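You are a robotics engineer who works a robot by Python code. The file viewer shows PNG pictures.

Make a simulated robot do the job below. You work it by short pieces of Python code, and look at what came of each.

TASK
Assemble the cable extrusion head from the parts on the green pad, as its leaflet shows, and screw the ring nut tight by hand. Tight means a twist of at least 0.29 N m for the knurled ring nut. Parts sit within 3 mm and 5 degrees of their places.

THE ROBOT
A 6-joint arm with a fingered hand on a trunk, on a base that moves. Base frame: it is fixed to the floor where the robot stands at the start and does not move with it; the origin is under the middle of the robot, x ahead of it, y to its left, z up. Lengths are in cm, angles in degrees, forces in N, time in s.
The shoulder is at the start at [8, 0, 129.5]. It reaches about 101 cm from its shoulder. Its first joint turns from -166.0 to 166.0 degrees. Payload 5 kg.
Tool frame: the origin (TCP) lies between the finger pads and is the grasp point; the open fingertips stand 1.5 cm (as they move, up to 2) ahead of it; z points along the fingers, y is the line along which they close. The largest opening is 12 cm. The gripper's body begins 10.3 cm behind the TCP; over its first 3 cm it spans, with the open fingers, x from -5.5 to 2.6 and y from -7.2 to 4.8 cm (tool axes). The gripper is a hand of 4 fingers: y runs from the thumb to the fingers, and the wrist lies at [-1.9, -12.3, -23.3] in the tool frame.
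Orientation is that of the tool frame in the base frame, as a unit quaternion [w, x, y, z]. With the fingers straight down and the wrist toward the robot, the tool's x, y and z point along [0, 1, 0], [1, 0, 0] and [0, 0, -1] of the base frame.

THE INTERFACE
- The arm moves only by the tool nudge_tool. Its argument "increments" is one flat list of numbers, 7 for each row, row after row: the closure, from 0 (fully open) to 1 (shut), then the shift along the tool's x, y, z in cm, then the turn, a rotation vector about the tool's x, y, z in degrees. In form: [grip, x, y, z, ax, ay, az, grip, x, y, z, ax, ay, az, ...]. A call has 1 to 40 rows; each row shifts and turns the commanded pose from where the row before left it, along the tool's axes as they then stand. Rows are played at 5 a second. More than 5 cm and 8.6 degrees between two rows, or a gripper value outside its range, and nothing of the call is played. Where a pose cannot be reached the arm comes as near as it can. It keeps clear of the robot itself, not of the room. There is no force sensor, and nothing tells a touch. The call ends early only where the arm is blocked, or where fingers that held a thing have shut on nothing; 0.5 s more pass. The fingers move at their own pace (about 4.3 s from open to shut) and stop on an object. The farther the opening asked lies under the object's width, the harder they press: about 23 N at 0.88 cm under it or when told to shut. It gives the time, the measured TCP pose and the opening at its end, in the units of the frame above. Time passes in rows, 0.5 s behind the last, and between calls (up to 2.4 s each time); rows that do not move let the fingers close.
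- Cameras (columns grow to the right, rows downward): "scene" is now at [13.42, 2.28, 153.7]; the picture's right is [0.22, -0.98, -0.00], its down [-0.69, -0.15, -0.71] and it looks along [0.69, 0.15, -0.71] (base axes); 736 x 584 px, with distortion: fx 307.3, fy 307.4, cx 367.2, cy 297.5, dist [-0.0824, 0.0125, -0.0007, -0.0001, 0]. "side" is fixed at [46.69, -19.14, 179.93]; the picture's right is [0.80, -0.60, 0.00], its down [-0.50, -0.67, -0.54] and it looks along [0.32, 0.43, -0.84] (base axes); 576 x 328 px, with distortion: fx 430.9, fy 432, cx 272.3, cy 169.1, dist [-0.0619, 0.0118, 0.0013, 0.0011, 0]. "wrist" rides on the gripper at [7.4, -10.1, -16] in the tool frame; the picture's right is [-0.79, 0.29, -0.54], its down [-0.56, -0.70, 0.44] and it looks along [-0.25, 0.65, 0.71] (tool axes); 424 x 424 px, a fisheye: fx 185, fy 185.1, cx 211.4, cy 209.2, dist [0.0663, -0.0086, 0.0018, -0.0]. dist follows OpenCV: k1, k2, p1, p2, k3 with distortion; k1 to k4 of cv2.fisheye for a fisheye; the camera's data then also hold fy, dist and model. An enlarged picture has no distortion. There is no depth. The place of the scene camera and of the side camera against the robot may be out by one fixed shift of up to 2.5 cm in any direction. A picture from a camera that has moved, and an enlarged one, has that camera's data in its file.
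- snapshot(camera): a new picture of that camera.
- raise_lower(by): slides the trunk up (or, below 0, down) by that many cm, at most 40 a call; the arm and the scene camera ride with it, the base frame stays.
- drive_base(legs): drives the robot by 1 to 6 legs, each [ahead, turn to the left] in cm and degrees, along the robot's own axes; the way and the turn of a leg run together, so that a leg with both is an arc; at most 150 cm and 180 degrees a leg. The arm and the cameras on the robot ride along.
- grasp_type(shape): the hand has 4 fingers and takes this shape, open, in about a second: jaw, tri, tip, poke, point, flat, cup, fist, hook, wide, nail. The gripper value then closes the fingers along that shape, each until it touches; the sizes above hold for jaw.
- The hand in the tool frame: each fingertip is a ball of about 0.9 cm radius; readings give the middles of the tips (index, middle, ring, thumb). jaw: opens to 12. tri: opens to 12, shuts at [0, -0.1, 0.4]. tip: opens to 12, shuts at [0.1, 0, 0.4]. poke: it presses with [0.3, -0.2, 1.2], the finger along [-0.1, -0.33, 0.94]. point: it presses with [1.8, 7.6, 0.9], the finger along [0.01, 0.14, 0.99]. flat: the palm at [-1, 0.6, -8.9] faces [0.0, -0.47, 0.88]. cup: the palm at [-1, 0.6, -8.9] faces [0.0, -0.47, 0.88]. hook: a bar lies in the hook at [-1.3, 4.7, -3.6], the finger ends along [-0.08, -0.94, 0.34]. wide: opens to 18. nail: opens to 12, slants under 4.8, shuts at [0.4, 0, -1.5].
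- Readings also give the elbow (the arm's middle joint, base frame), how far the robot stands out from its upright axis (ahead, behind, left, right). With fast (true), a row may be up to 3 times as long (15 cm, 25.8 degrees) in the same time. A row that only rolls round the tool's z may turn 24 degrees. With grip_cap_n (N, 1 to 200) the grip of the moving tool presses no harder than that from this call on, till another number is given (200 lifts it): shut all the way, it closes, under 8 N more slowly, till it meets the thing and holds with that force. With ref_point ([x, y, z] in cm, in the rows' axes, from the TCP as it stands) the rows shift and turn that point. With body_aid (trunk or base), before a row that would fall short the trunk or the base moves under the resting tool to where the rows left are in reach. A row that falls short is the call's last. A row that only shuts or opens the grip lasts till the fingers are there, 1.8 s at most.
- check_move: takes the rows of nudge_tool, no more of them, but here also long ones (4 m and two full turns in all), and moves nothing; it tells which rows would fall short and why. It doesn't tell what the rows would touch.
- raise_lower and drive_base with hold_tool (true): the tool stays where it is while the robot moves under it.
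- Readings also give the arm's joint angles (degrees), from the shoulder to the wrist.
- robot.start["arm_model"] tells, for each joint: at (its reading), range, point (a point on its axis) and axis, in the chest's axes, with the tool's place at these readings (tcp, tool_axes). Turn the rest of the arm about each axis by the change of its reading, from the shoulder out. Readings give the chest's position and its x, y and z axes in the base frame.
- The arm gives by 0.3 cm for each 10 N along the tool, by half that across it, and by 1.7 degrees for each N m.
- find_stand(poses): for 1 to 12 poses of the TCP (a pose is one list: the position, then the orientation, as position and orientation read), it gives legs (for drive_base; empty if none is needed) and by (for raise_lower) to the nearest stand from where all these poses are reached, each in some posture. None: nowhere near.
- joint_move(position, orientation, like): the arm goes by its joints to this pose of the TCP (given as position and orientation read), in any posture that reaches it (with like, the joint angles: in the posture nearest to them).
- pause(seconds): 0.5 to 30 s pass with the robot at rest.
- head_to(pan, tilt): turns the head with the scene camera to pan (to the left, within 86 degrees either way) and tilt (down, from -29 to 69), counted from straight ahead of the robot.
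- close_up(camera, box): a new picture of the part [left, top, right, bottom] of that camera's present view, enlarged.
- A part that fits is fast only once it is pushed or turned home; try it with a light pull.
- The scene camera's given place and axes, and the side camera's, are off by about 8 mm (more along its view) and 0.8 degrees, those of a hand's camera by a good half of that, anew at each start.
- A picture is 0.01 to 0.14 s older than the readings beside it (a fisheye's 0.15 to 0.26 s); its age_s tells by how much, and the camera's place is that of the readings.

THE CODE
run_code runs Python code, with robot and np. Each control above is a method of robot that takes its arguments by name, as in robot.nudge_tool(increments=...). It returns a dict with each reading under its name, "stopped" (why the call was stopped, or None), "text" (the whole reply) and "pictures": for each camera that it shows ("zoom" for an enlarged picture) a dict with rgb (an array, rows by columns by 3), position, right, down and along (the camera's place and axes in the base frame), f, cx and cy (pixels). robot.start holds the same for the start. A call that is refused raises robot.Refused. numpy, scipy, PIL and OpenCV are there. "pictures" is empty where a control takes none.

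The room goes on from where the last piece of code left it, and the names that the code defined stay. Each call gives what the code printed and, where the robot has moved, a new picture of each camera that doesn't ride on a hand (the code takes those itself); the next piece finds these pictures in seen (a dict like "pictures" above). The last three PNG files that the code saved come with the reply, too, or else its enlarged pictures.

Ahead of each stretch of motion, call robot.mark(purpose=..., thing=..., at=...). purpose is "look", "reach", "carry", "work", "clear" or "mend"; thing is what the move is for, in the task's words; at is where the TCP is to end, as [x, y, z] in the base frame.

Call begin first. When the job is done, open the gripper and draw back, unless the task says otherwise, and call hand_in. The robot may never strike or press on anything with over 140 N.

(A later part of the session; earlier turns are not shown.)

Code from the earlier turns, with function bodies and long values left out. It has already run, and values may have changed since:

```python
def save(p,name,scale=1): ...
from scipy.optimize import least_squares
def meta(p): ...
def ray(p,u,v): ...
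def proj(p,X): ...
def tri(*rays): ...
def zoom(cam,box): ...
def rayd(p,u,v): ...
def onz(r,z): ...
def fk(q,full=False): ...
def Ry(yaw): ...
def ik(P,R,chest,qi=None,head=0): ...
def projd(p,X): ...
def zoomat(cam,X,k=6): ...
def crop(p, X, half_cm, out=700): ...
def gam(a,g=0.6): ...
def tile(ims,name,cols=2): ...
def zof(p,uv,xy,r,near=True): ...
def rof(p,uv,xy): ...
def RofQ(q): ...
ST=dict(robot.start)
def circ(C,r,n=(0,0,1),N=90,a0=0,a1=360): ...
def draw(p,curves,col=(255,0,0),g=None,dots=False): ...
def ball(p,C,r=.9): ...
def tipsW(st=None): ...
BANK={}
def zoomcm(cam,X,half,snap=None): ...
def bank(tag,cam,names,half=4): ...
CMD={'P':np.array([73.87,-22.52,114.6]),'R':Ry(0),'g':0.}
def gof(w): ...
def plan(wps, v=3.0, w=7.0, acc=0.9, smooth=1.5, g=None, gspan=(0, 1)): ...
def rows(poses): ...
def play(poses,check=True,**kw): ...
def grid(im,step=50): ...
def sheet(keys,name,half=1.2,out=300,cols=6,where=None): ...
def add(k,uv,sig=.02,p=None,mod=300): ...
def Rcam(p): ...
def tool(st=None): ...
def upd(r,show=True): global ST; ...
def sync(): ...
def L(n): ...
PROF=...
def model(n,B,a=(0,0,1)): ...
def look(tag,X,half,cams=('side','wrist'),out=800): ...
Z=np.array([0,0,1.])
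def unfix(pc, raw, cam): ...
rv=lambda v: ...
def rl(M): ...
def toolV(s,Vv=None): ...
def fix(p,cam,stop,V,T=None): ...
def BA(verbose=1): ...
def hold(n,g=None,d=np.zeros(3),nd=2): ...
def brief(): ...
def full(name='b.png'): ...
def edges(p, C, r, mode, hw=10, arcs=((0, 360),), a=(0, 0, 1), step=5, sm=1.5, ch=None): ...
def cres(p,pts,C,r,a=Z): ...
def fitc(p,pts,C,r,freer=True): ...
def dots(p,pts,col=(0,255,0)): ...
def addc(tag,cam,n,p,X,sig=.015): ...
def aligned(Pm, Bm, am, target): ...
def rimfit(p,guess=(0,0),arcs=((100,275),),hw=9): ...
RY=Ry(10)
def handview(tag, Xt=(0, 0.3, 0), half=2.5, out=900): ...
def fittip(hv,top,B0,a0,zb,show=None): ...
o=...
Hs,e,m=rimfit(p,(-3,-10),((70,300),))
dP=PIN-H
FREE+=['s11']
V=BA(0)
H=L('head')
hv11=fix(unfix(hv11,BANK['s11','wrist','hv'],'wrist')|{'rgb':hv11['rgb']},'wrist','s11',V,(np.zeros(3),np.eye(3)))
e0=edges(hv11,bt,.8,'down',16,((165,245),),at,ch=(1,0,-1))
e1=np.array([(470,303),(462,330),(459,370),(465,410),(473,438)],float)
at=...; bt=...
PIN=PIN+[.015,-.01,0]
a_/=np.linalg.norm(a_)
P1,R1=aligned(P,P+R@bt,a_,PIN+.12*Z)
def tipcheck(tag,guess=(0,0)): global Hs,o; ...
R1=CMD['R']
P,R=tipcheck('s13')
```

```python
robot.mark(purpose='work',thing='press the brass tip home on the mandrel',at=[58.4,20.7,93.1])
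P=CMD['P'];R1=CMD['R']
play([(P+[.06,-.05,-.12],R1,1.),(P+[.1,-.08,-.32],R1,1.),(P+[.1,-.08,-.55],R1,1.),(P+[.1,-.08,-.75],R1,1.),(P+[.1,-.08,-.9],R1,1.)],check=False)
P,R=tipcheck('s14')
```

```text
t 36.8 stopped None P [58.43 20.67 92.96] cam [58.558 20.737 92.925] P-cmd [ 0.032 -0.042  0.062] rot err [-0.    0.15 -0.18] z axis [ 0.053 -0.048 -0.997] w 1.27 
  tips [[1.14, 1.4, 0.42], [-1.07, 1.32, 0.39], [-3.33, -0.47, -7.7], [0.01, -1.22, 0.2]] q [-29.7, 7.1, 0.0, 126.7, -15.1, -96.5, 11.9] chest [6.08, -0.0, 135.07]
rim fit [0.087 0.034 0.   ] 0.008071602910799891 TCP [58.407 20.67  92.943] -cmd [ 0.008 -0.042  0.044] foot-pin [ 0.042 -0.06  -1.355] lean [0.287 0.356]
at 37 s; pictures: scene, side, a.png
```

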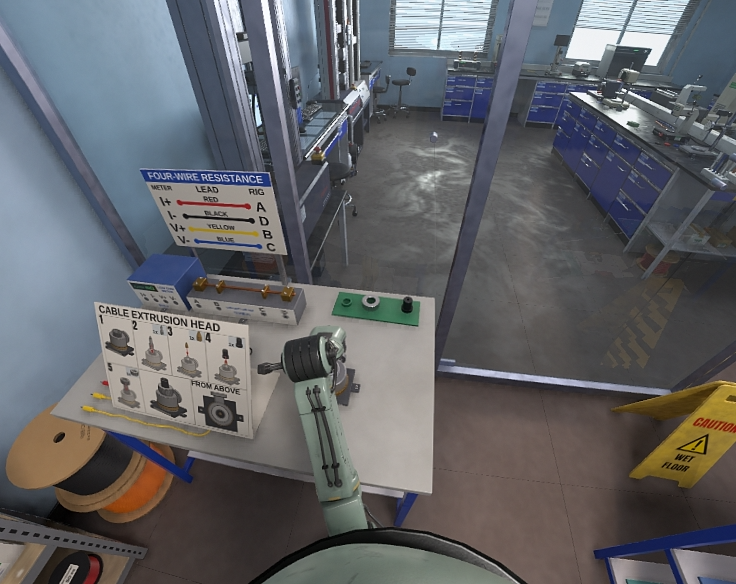

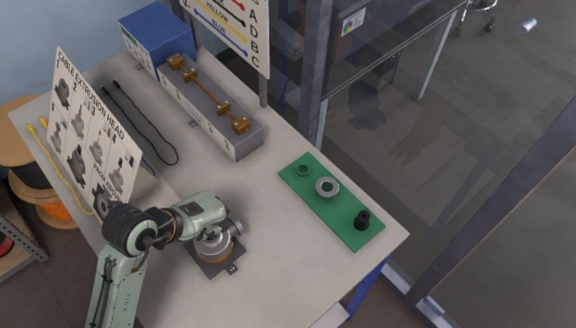

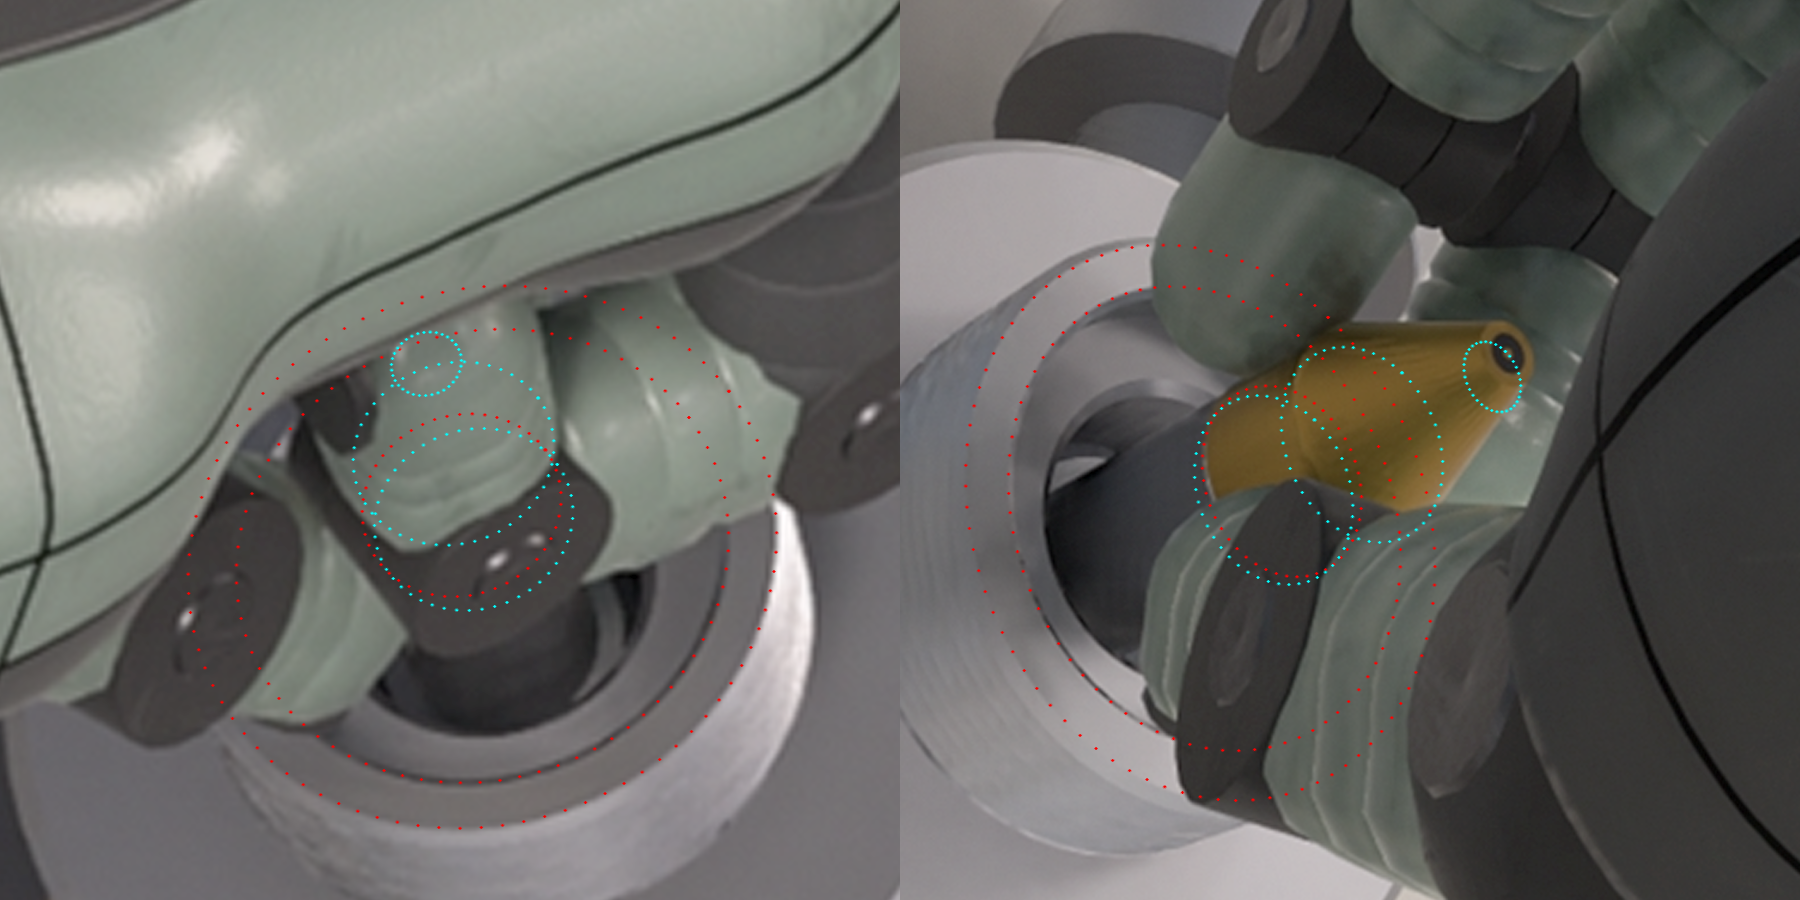

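```python
robot.mark(purpose='clear',thing='brass tip on the mandrel',at=[58.4,20.7,93.1])
P=CMD['P'];R1=CMD['R']
play([(P+.05*Z,R1,gof(1.4)),(P+.1*Z,R1,gof(2.0)),(P+.15*Z,R1,gof(2.6)),(P+.3*Z,R1,gof(3.0))],check=False)
G=L('die')-RY@[-.03,.2,0]-np.array([.03,-.03,0]);G[2]=87.0
robot.mark(purpose='reach',thing='black die on the green pad',at=[round(G[0],1),round(G[1],1),86.6])
P=CMD['P']
play(plan([(P+4.7*Z,CMD['R']),(P+[7,-3,5.3],RY),(G+[-4,2,7.5],RY),(G+4.5*Z,RY),(G,RY)],v=3.2,acc=.55,smooth=1.1,g=gof(4.6),gspan=(0,.5)))
D=L('die')
o=look('s15',D-2*Z,4,('wrist',),900);P,R=toolV('s15');F=P+np.array(ST['fingertips'])@R.T
oh=look('s15h',H+1.8*Z,3.3,('scene','side'),700)
tile([draw(draw(p,[ball(p,f) for f in F[[0,1,3]]],g=.6,dots=True),model('die',D-4.7*Z),(0,255,255),dots=True) for p in o.values()],'a.png',1)
tile([draw(draw(p,model('head',H)[:2],g=.8,dots=True),model('tip',H+1.05*Z),(0,255,255),dots=True) for p in oh.values()],'b.png')
```

```text
t 38.8 stopped None P [58.3  20.68 93.35] cam [58.416 20.684 93.277] P-cmd [-0.098 -0.032  0.152] rot err [-0.12  0.25 -0.23] z axis [ 0.051 -0.05  -0.997] w 2.99 
  tips [[1.13, 2.36, 0.41], [-1.11, 2.4, 0.51], [-3.31, -0.79, -6.6], [0.07, -2.44, 0.35]] q [-29.8, 7.3, 0.0, 127.1, -15.1, -97.2, 11.8] chest [6.09, 0.01, 135.07]
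check: every row is in reach
fingertips at the last pose, as now bent (base frame): [[92.9, 5.6, 86.6], [93.3, 3.4, 86.5], [90.5, 0.7, 93.6], [88.3, 3.6, 86.7]]
t 43.3 stopped None P [90.7   4.11 87.13] cam [90.814  4.259 87.121] P-cmd [-0.101 -0.001  0.13 ] rot err [ 0.13 -0.07 -0.08] z axis [ 0.001  0.002 -1.   ] w 4.62 
  tips [[1.1, 3.24, 0.42], [-1.14, 3.26, 0.49], [-3.31, -0.79, -6.6], [-0.04, -3.28, 0.3]] q [-0.2, 43.3, 0.0, 57.1, 6.5, -63.9, -10.7] chest [6.1, -0.0, 135.07]
at 43 s; pictures: scene, side, a.png, b.png
```

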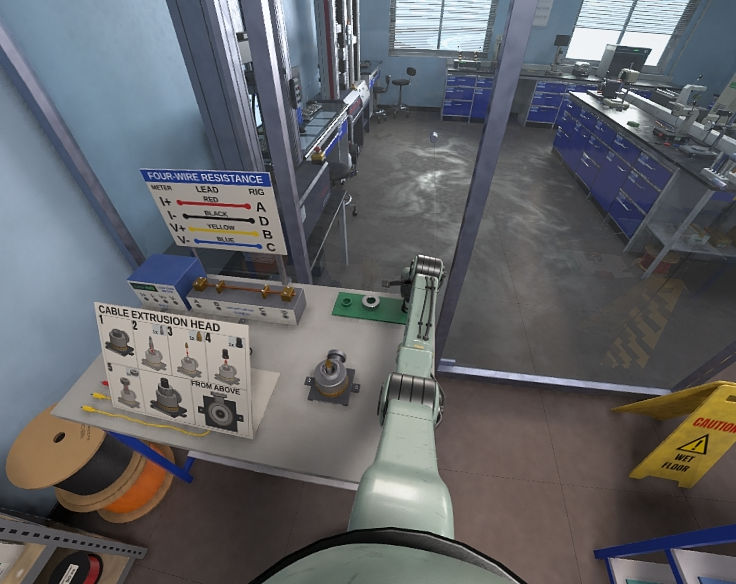

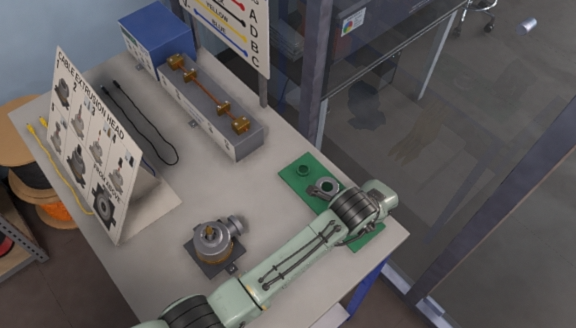

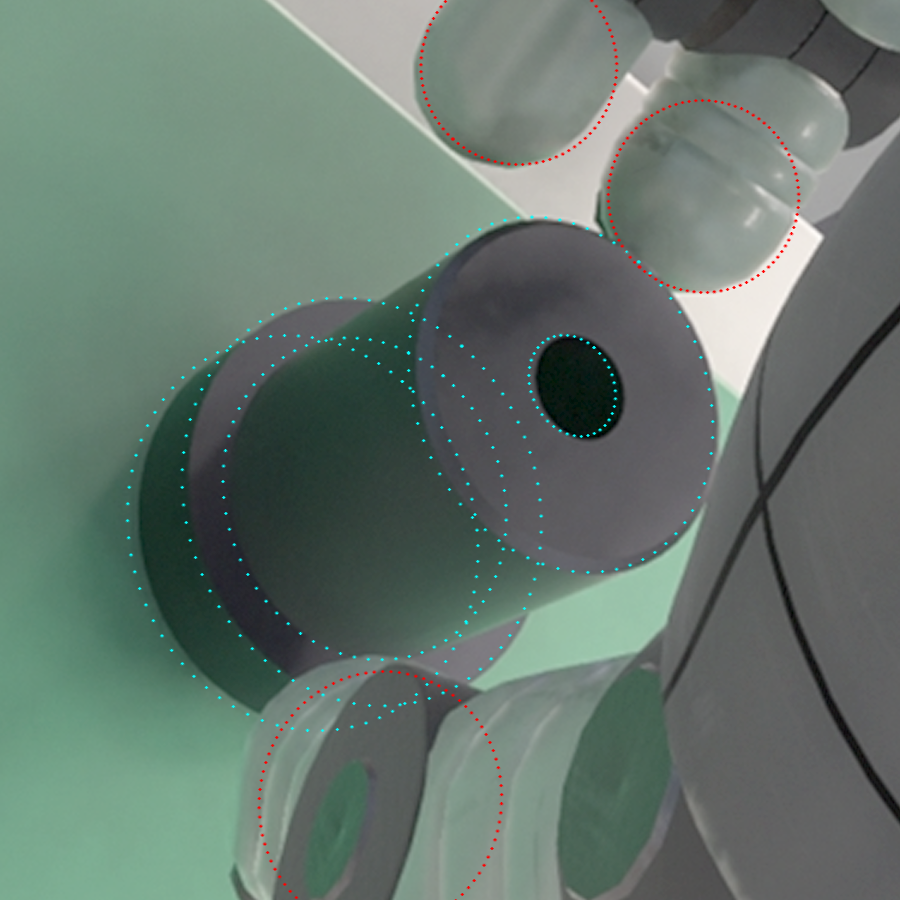

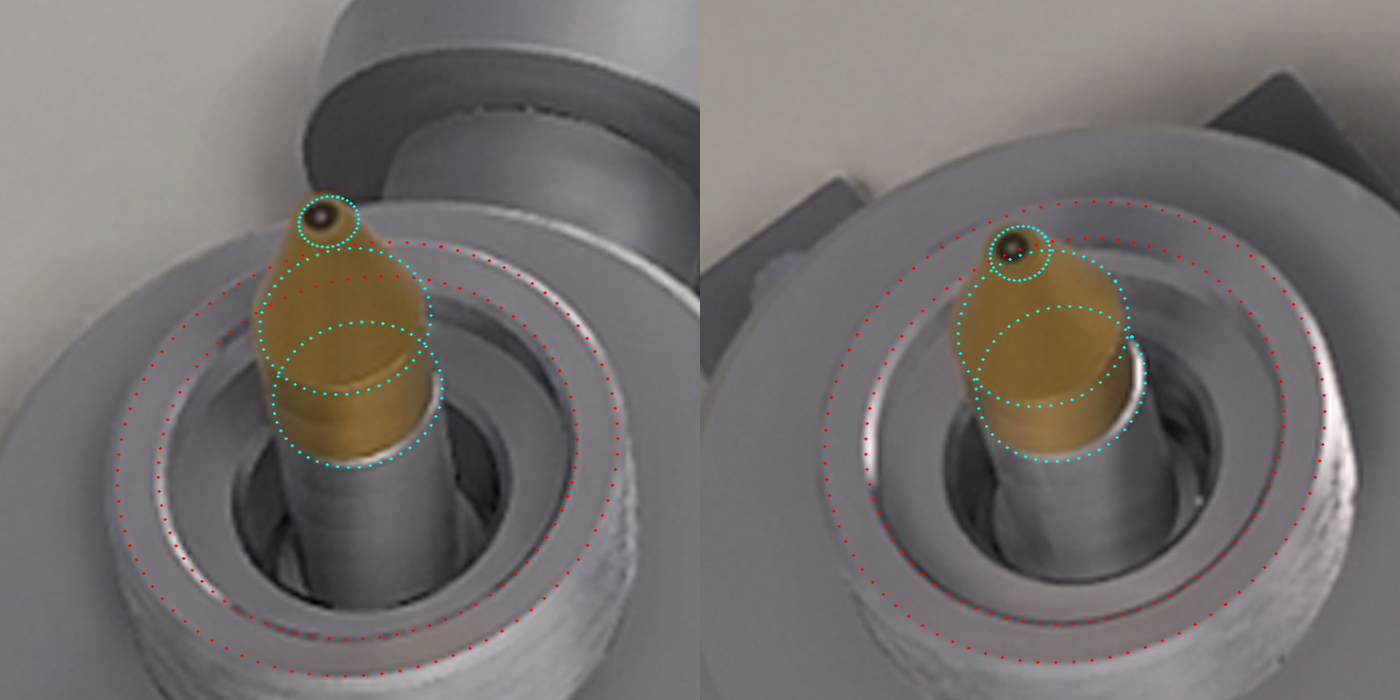

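```python
PROF['die']=[(0.08,1.9),(1.2,1.9),(1.2,1.5),(4.6,1.5),(4.7,.43)]
X=onz(ray(o['wrist'],580,388),D[2]);dt=R.T@(X-P);print('die top in tool',dt)
P=CMD['P'];R1=CMD['R'];d=R1@[dt[0]+.03,dt[1]-.22,.45]
play([(P+d*t,R1,gof(w)) for t,w in [(.4,4.2),(.8,3.8),(1,3.4),(1,3.0),(1,2.6),(1,0),(1,0)]],check=False,grip_cap_n=12)
hv=handview('s16',(0,.2,1.2),3.6)
tile([draw(hv,model('die',[-.03,.22,dt[2]-.45+4.7],[0,0,-1]),(0,255,255),g=.6,dots=True)],'a.png',1)
```

```text
die top in tool [-0.222  0.27  -0.284]
t 46.3 stopped None P [91.01  3.92 86.63] cam [90.975  4.074 86.505] P-cmd [ 0.126 -0.011  0.08 ] rot err [ 0.07 -0.16 -0.13] z axis [ 0.003  0.001 -1.   ] w 2.38 
  tips [[1.13, 1.97, 0.53], [-1.08, 2.02, 0.38], [-3.35, -0.68, -7.5], [0.04, -2.1, 0.33]] q [0.0, 43.5, 0.0, 56.1, 6.7, -63.0, -11.0] chest [6.09, -0.0, 135.07]
at 46 s; pictures: scene, side, a.png
```

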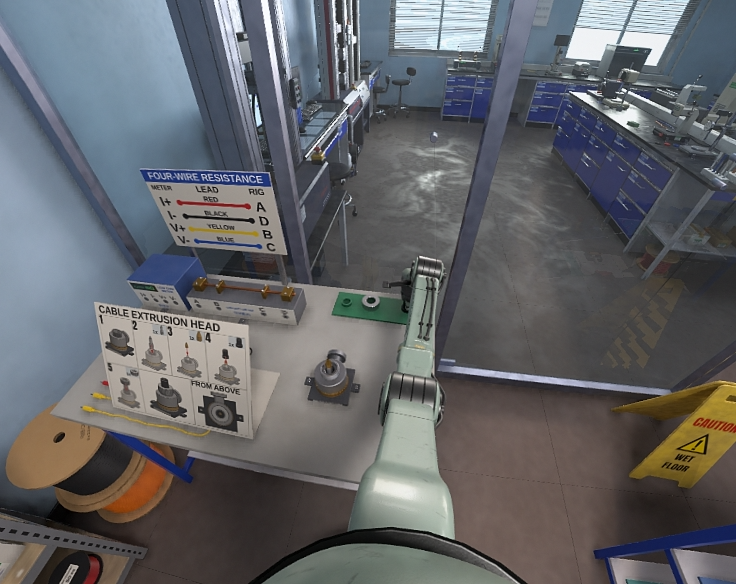

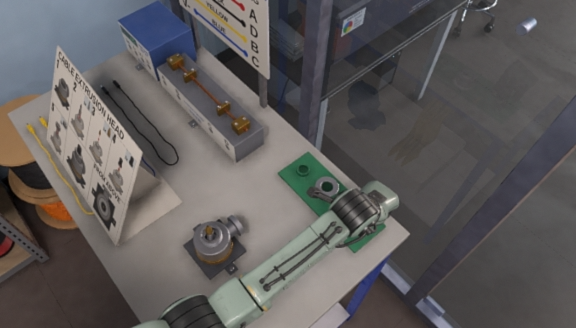

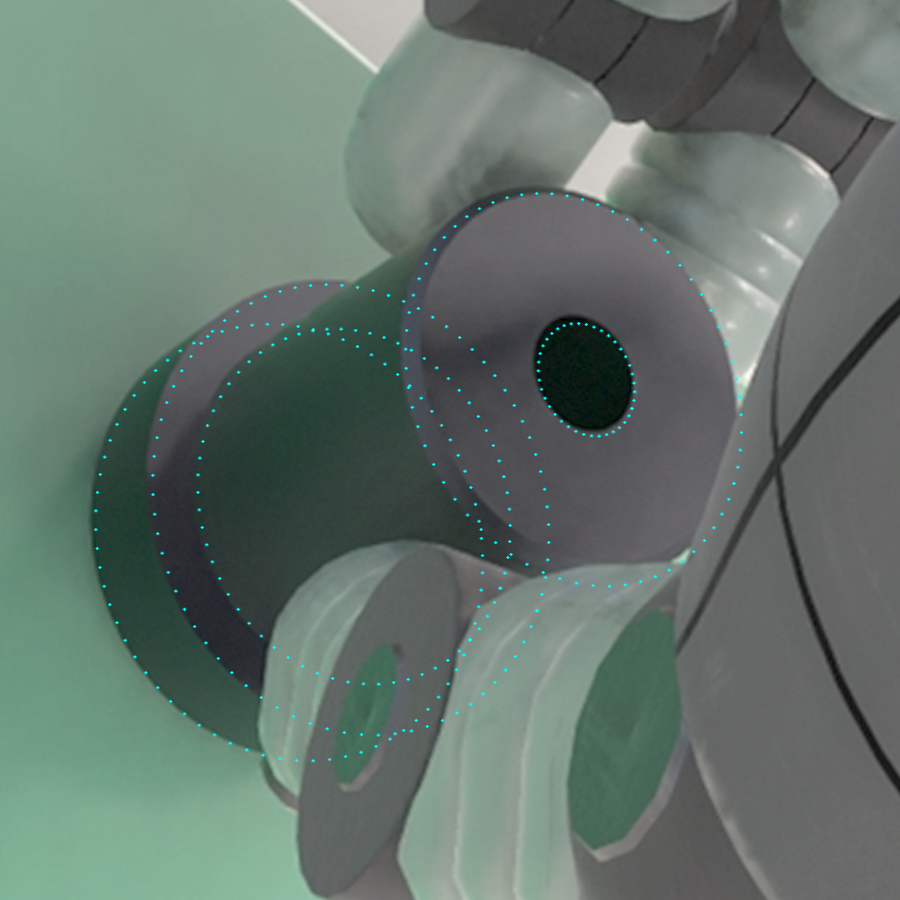

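```python
bd=np.array([0,.25,3.96]);ad=np.array([0,0,-1.])
A=H+4.2*Z-RY@bd-np.array([.04,0,0])
robot.mark(purpose='carry',thing='black die over the tip into the head seat',at=(A-4.9*Z).round(1).tolist())
P=CMD['P']
play(plan([(P+5*Z,RY),(P+[-6,3,12],RY),(A+[4,-2,1.7],RY),(A+1.2*Z,RY),(A,RY)],v=3,acc=.5,smooth=.9))
o=look('s17',H+4*Z,5.5,('side','wrist'),900);P,R=toolV('s17')
tile([draw(draw(p,model('head',H)[:2]+model('tip',H+1.05*Z)[:1],g=.6,dots=True),model('die',P+R@bd,R@ad),(0,255,255),dots=True) for p in o.values()],'a.png')
```

```text
check: every row is in reach
fingertips at the last pose, as now bent (base frame): [[60.3, 22.0, 98.3], [60.8, 19.9, 98.4], [58.5, 17.2, 106.3], [56.5, 20.2, 98.5]]
t 50.8 stopped None P [58.65 20.73 98.74] cam [58.58  20.844 98.777] P-cmd [ 0.045  0.125 -0.11 ] rot err [ 0.02 -0.04 -0.06] z axis [ 0.001  0.    -1.   ] w 2.21 
  tips [[1.13, 1.97, 0.53], [-1.18, 2.05, 0.38], [-3.31, -0.55, -7.85], [-0.08, -2.01, 0.32]] q [-27.1, 14.5, 0.0, 130.2, -10.8, -108.5, 10.3] chest [6.1, 0.02, 135.07]
at 51 s; pictures: scene, side, a.png
```

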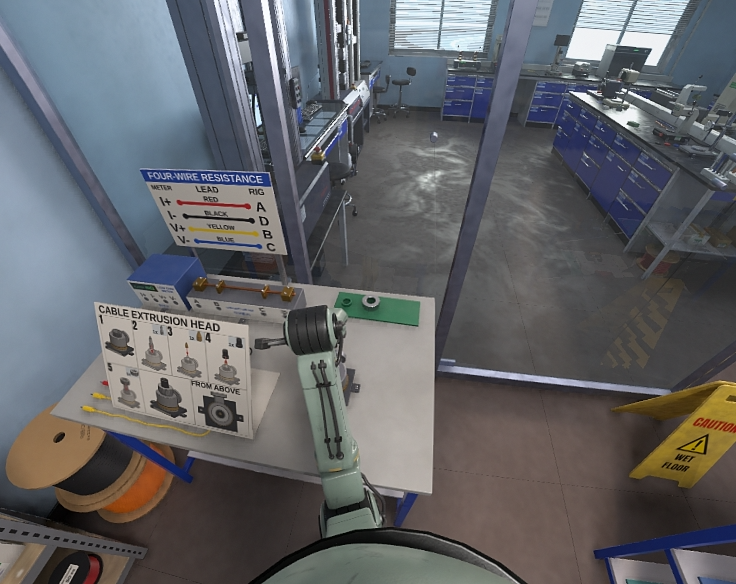

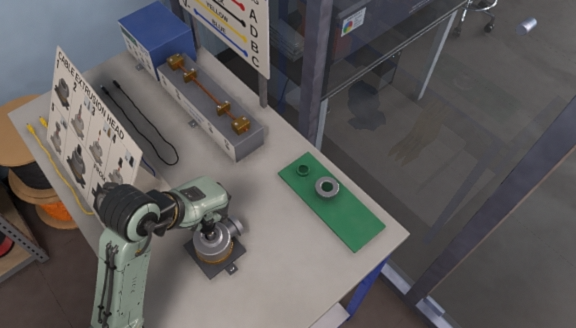

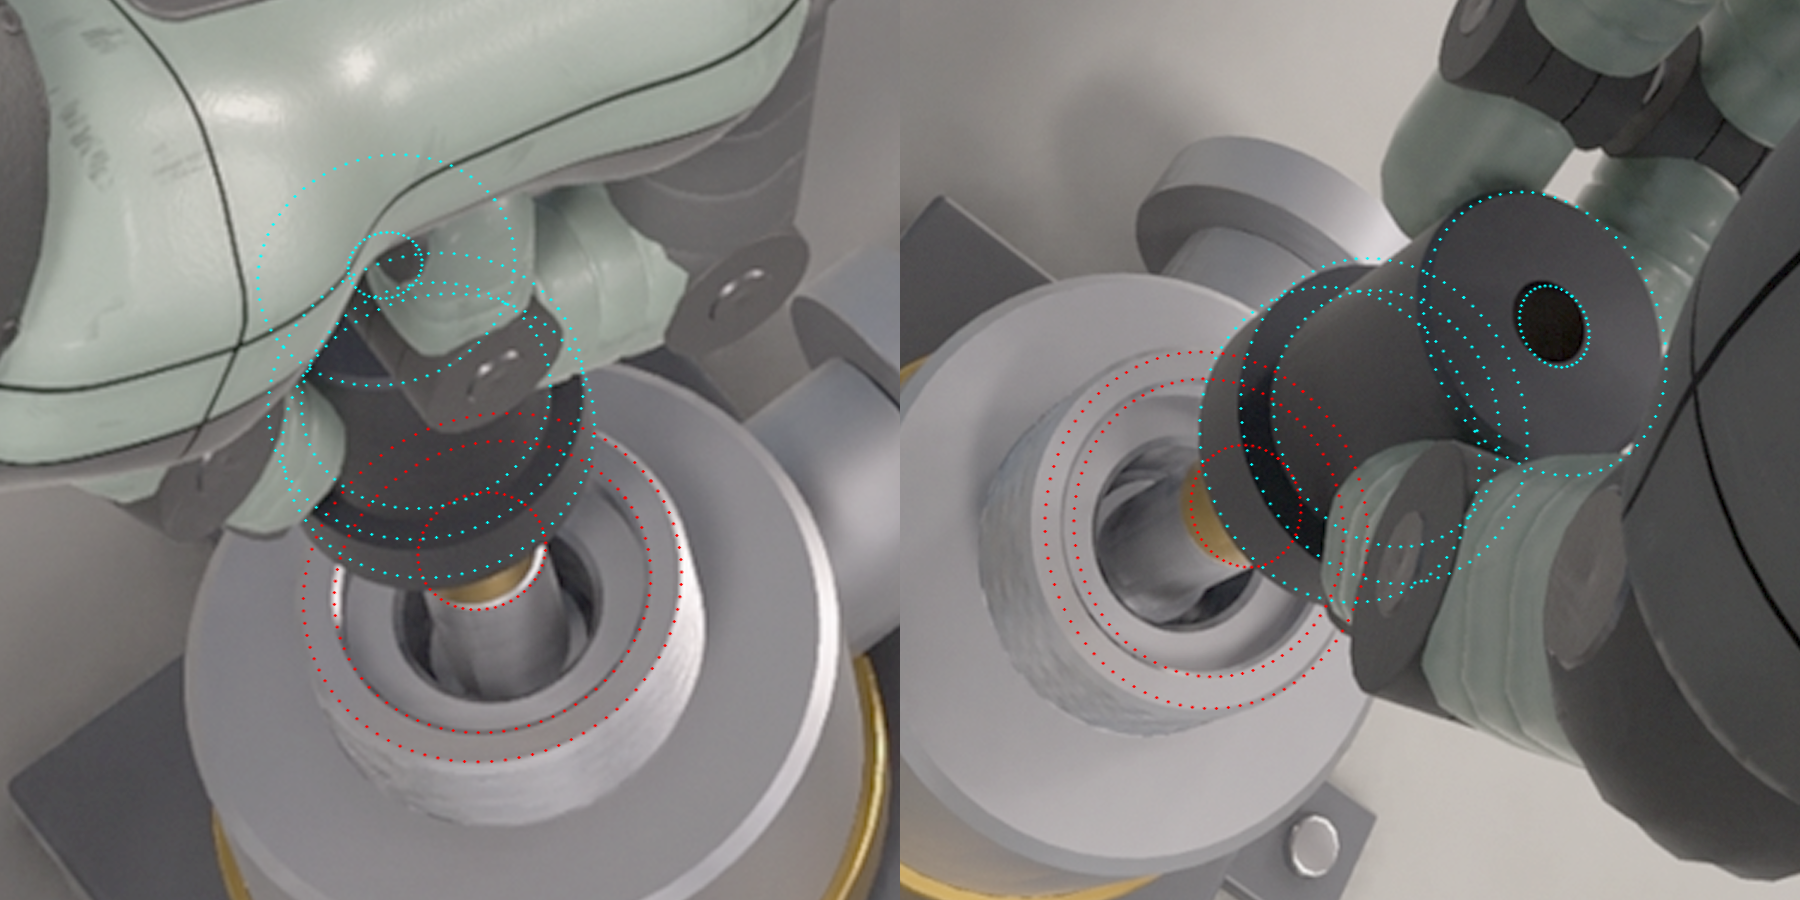

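```python
def diefit(o,tag,guess,b0,a0,rimarcs=((80,270),),sidearcs=((10,130),),warcs=((105,235),)):
    P,R=toolV(tag);p=o['wrist']
    Hs,e,m=rimfit(p,guess,rimarcs,10);g=proj(p,Hs)-proj(p,H);Hs,e,m=rimfit(p,g,rimarcs,5);print('rim',Hs-H,m)
    P=P-(Hs-H);pw=dict(p,position=p['position']-(Hs-H));pd=o['side']
    B=P+R@b0;a=R@a0;x=np.r_[B,a[:2]/a[2]]
    for hw in (16,7):
        B=x[:3];a=np.r_[x[3:],1];a/=np.linalg.norm(a)
        E=[(pw,.08,1.9,edges(pw,B+.08*a,1.9,'up',hw,warcs,a)),(pw,4.7,.43,edges(pw,B+4.7*a,.43,'up',hw,a=a,step=15)),(pd,.08,1.9,edges(pd,B+.08*a,1.9,'up',hw,sidearcs,a))]
        def f(x):
            b=x[:3];a=np.r_[x[3:],1];a/=np.linalg.norm(a);return np.concatenate([cres(p,e,b+h*a,r,a) for p,h,r,e in E])
        s=least_squares(f,x,loss='cauchy',f_scale=.02);x=s.x
    B=x[:3];a=np.r_[x[3:],1];a/=np.linalg.norm(a)
    print('TCP',P,'-cmd',P-CMD['P'],'foot-rim',B-H,'lean',np.degrees(a[:2]),'in tool',R.T@(B-P),np.median(abs(s.fun)))
    tile([dots(draw(draw(p,model('head',H)[:2],g=.6,dots=True),model('die',B,a),(0,255,255),dots=True),np.vstack([e_ for q,h,r,e_ in E if q is p]+([e] if p is pw else []))) for p in (pd,pw)],'a.png')
    return P,R,B,a
P,R,B,a=diefit(o,'s17',(-14,-2),bd,ad)
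```

```text
rim [-0.117  0.153  0.   ] 0.003728843519697489
TCP [58.732 20.634 98.758] -cmd [ 0.127  0.029 -0.092] foot-rim [-0.046 -0.004  4.234] lean [0.508 1.846] in tool [-0.011  0.111  3.834] 0.007859162914421014
at 51 s; pictures: a.png
```

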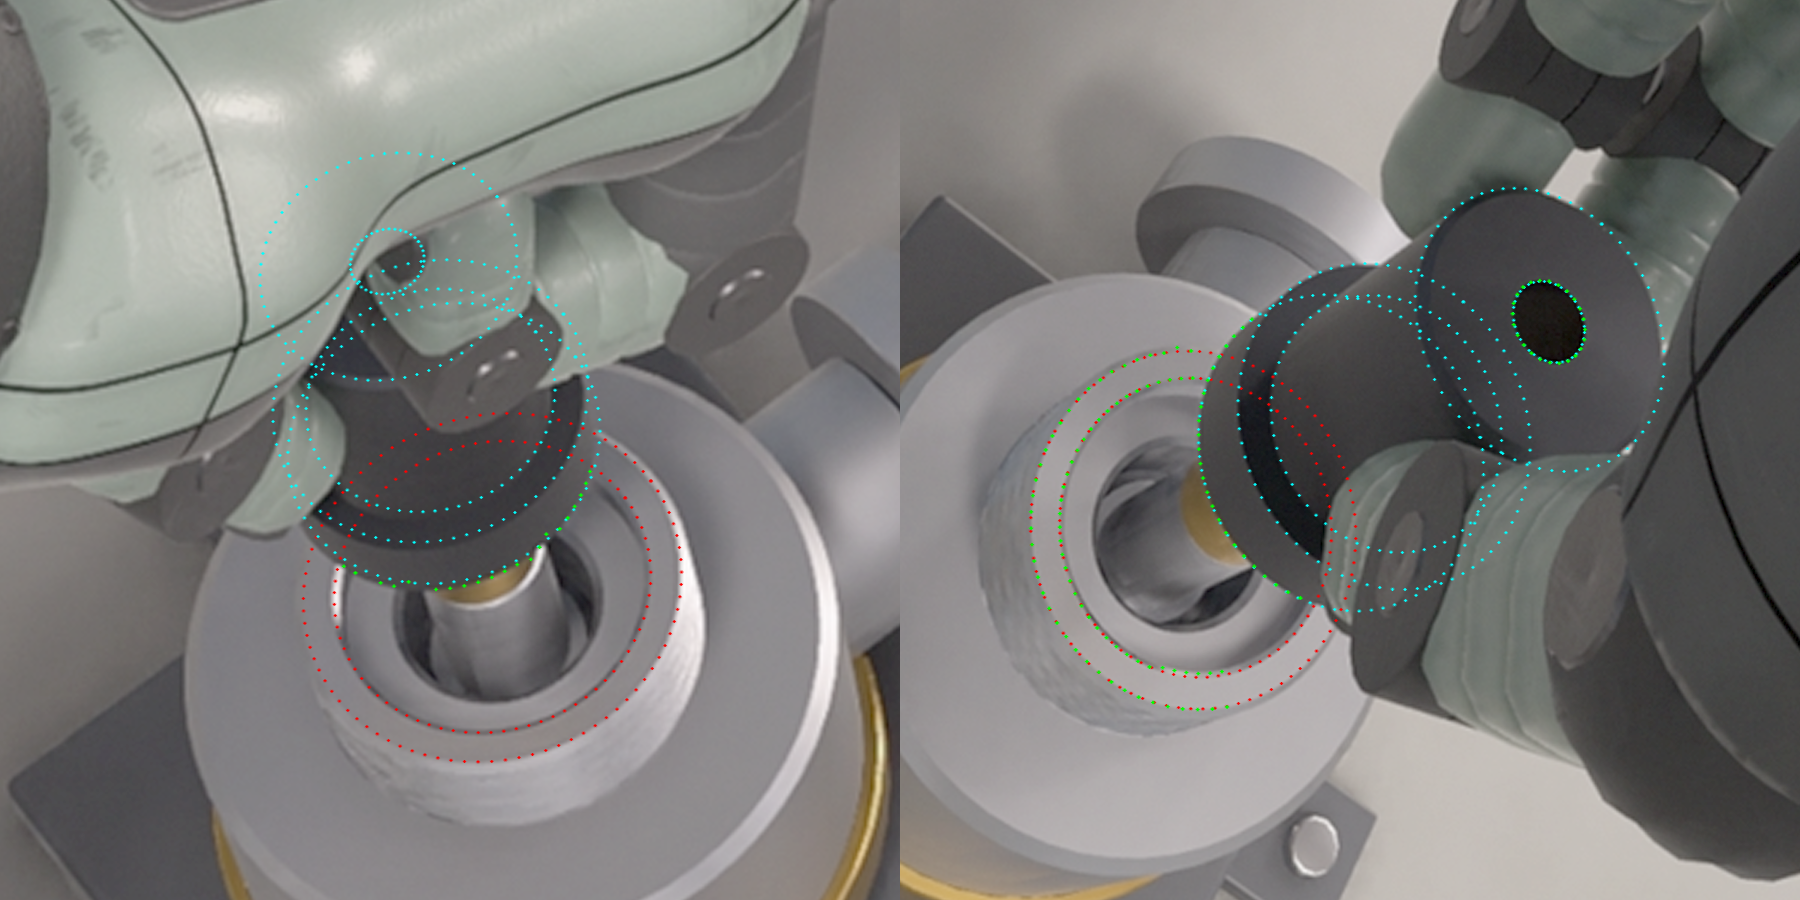

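```python
B=B+np.array([.04,-.03,-.08]);a=np.array([.011,.027,1]);a/=np.linalg.norm(a);bd=R.T@(B-P);ad=R.T@a
P1,R1=aligned(P,B,a,H+2.6*Z)
play(plan([(P1,R1),(P1-2.35*Z,R1)],v=.7,acc=.3,smooth=.2),check=False)
o=look('s18',H+2*Z,4.3,('side','wrist'),900);P,R=toolV('s18')
tile([draw(draw(p,model('head',H)[:2],g=.6,dots=True),model('die',P+R@bd,R@ad),(0,255,255),dots=True) for p in o.values()],'a.png')
```

```text
t 52.7 stopped None P [58.62 20.49 94.86] cam [58.589 20.581 94.859] P-cmd [ 0.052 -0.043 -0.084] rot err [ 0.23 -0.06 -0.08] z axis [ 0.012  0.031 -0.999] w 2.17 
  tips [[1.22, 1.99, 0.5], [-1.24, 1.96, 0.54], [-3.31, -0.55, -7.85], [-0.08, -2.01, 0.32]] q [-26.1, 9.3, 0.0, 128.5, -8.8, -100.6, 12.0] chest [6.1, 0.02, 135.07]
at 53 s; pictures: scene, side, a.png
```

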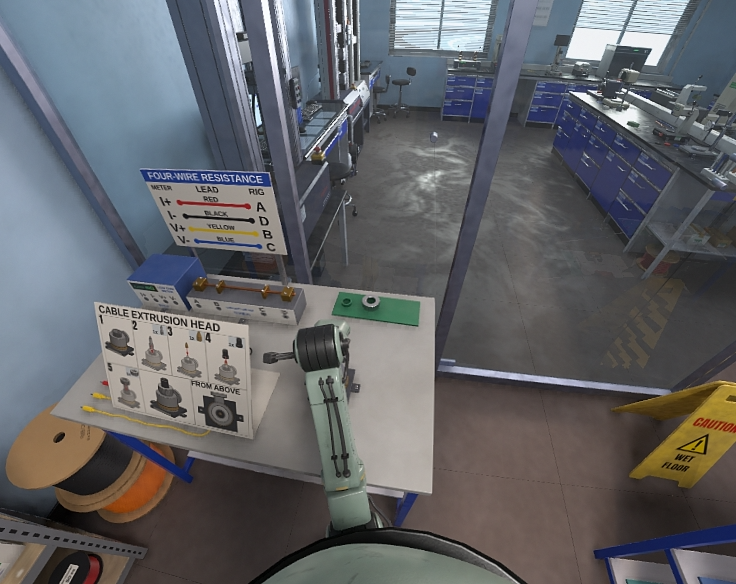

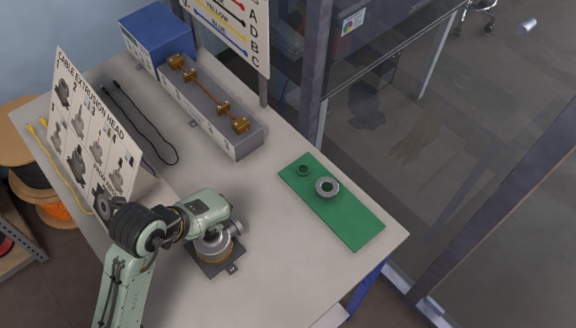

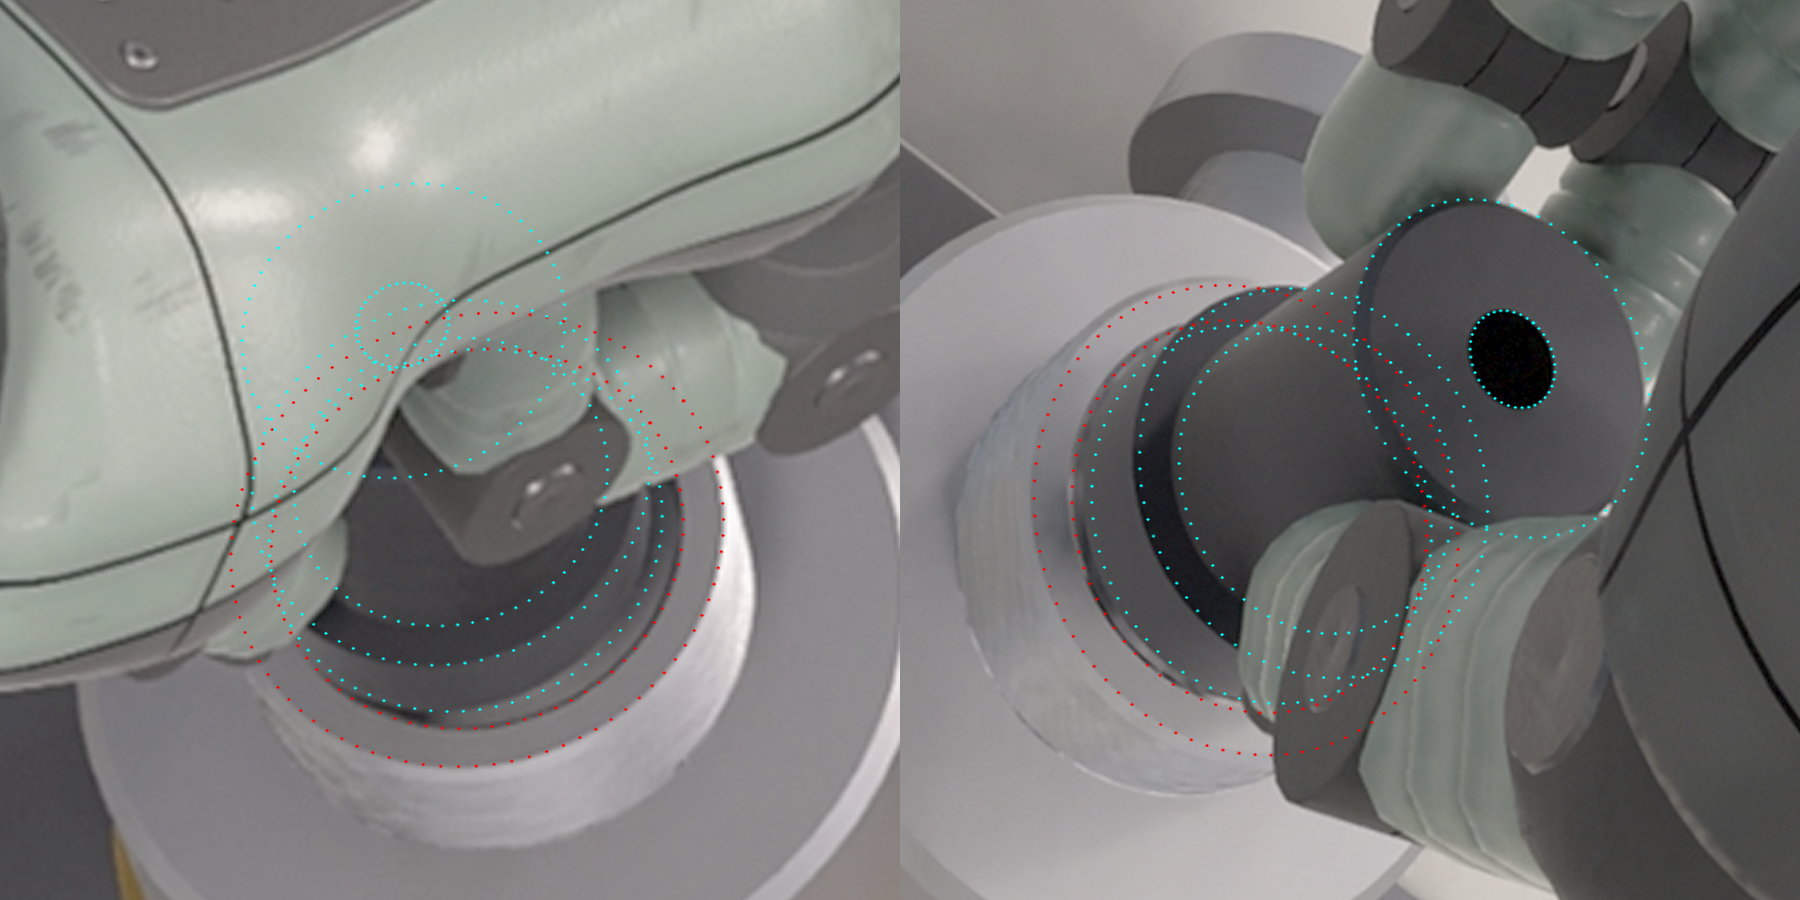

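```python
p=o['wrist']
C=onz(ray(p,*(proj(p,H)+[-1,-7])),H[2]);e1=edges(p,C,2.39,'any',7,((95,275),));Hs,r,m=fitc(p,e1,C,2.39,False);print(Hs-H,m)
e2=edges(p,Hs-1.8*Z,2.5,'any',9,((95,225),));print(fitc(p,e2,Hs-1.8*Z,2.5,False)[0]-H)
Pt=P-(Hs-H);print('TCP',Pt,Pt-CMD['P'],'foot-rim',Pt+R@bd-H,'lean',np.degrees((R@ad)[:2]))
q=crop(o['side'],H+.3*Z,2.7,900);q['rgb']=np.clip((q['rgb'].astype(float)-10)*3.2,0,255).astype(np.uint8)
tile([draw(draw(q,model('head',H)[:2],dots=True),model('die',Pt+R@bd,R@ad)[:3],(0,255,255),dots=True),dots(p,np.vstack([e1,e2]))],'a.png')
```

```text
[0.003 0.055 0.   ] 0.0031264729097881805
[ 0.054  0.045 -1.8  ]
TCP [58.601 20.48  94.86 ] [ 0.033 -0.053 -0.084] foot-rim [-0.093 -0.069  0.258] lean [-0.013 -0.204]
at 53 s; pictures: a.png
```

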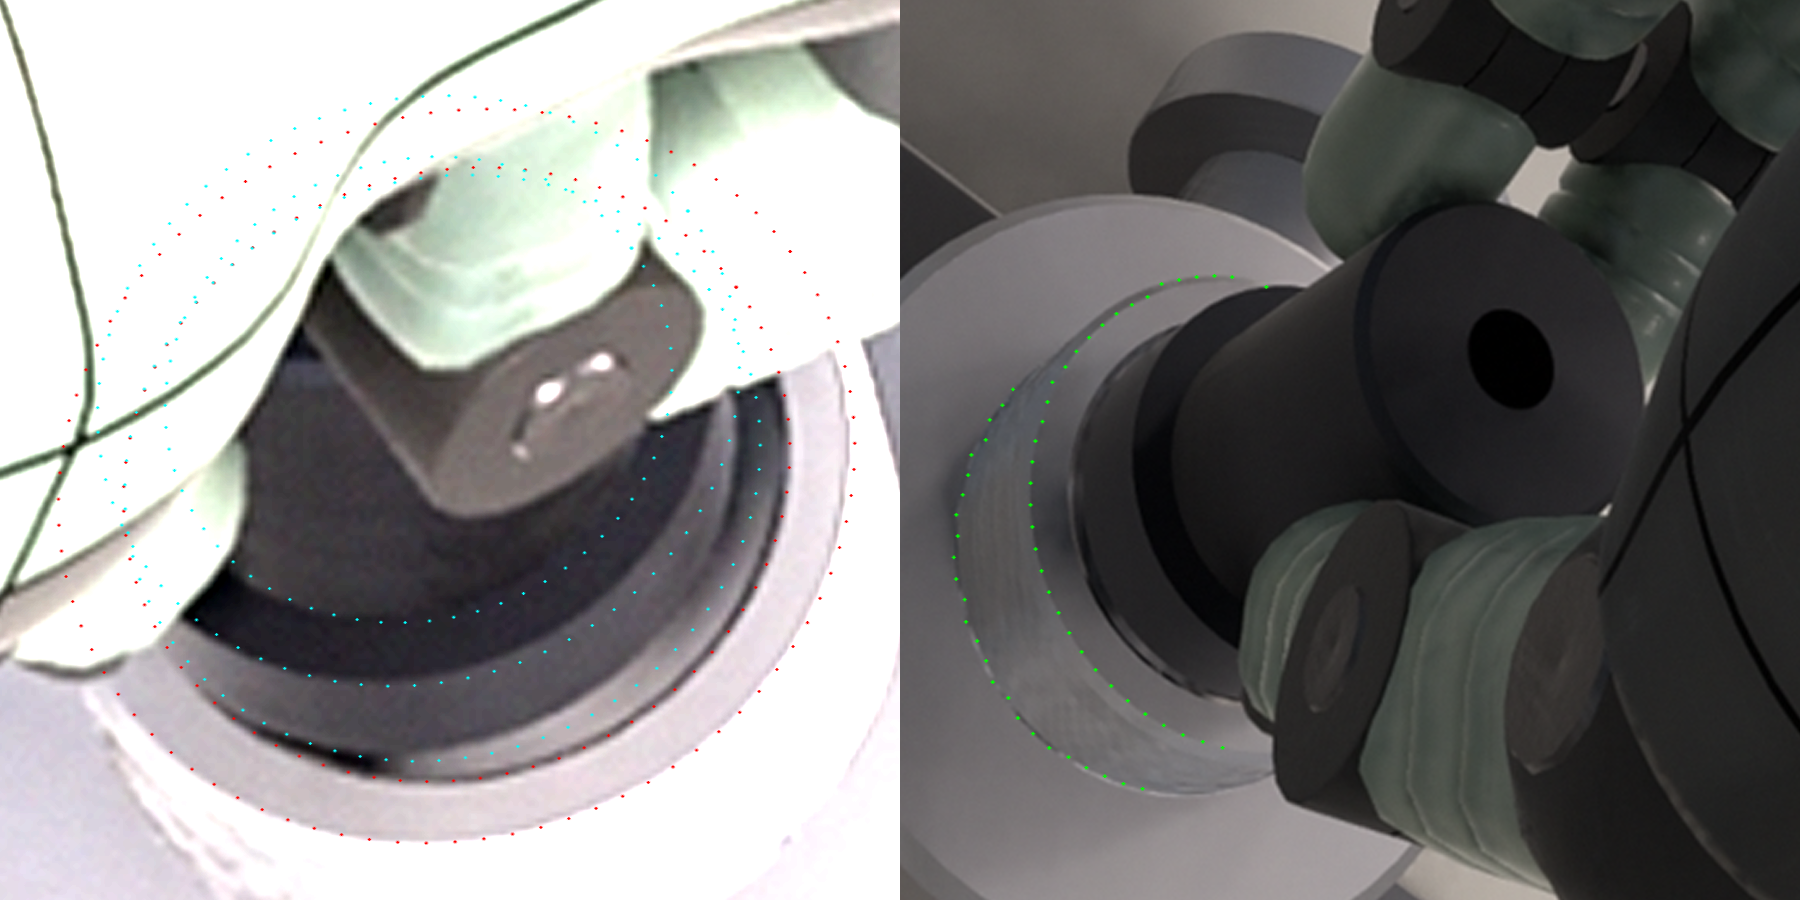

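```python
P=CMD['P'];R1=CMD['R']
play([(P+np.array(d),R1,1.) for d in [(.13,.02,-.05),(.18,.03,-.2),(.18,.03,-.4),(.18,.03,-.6),(.18,.03,-.8),(.18,.03,-1.0),(.18,.03,-1.17)]],check=False)
o=look('s19',H+1.5*Z,4.3,('side','wrist'),900);P,R=toolV('s19')
print(P+R@bd-H)
tile([draw(draw(p,model('head',H)[:2],g=.6,dots=True),model('die',H-.7*Z)[1:],(0,255,255),dots=True) for p in o.values()],'a.png')
```

```text
t 54.4 stopped None P [58.79 20.44 94.21] cam [58.9   20.633 94.276] P-cmd [ 0.042 -0.123  0.436] rot err [ 0.2  -0.33 -0.13] z axis [ 0.017  0.03  -0.999] w 2.21 
  tips [[1.13, 1.92, 0.42], [-1.19, 1.99, 0.4], [-3.31, -0.55, -7.85], [-0.06, -2.17, 0.31]] q [-26.0, 8.6, 0.0, 127.6, -8.8, -98.8, 12.3] chest [5.98, 0.0, 134.91]
[ 0.17  -0.014 -0.358]
at 54 s; pictures: scene, side, a.png
```

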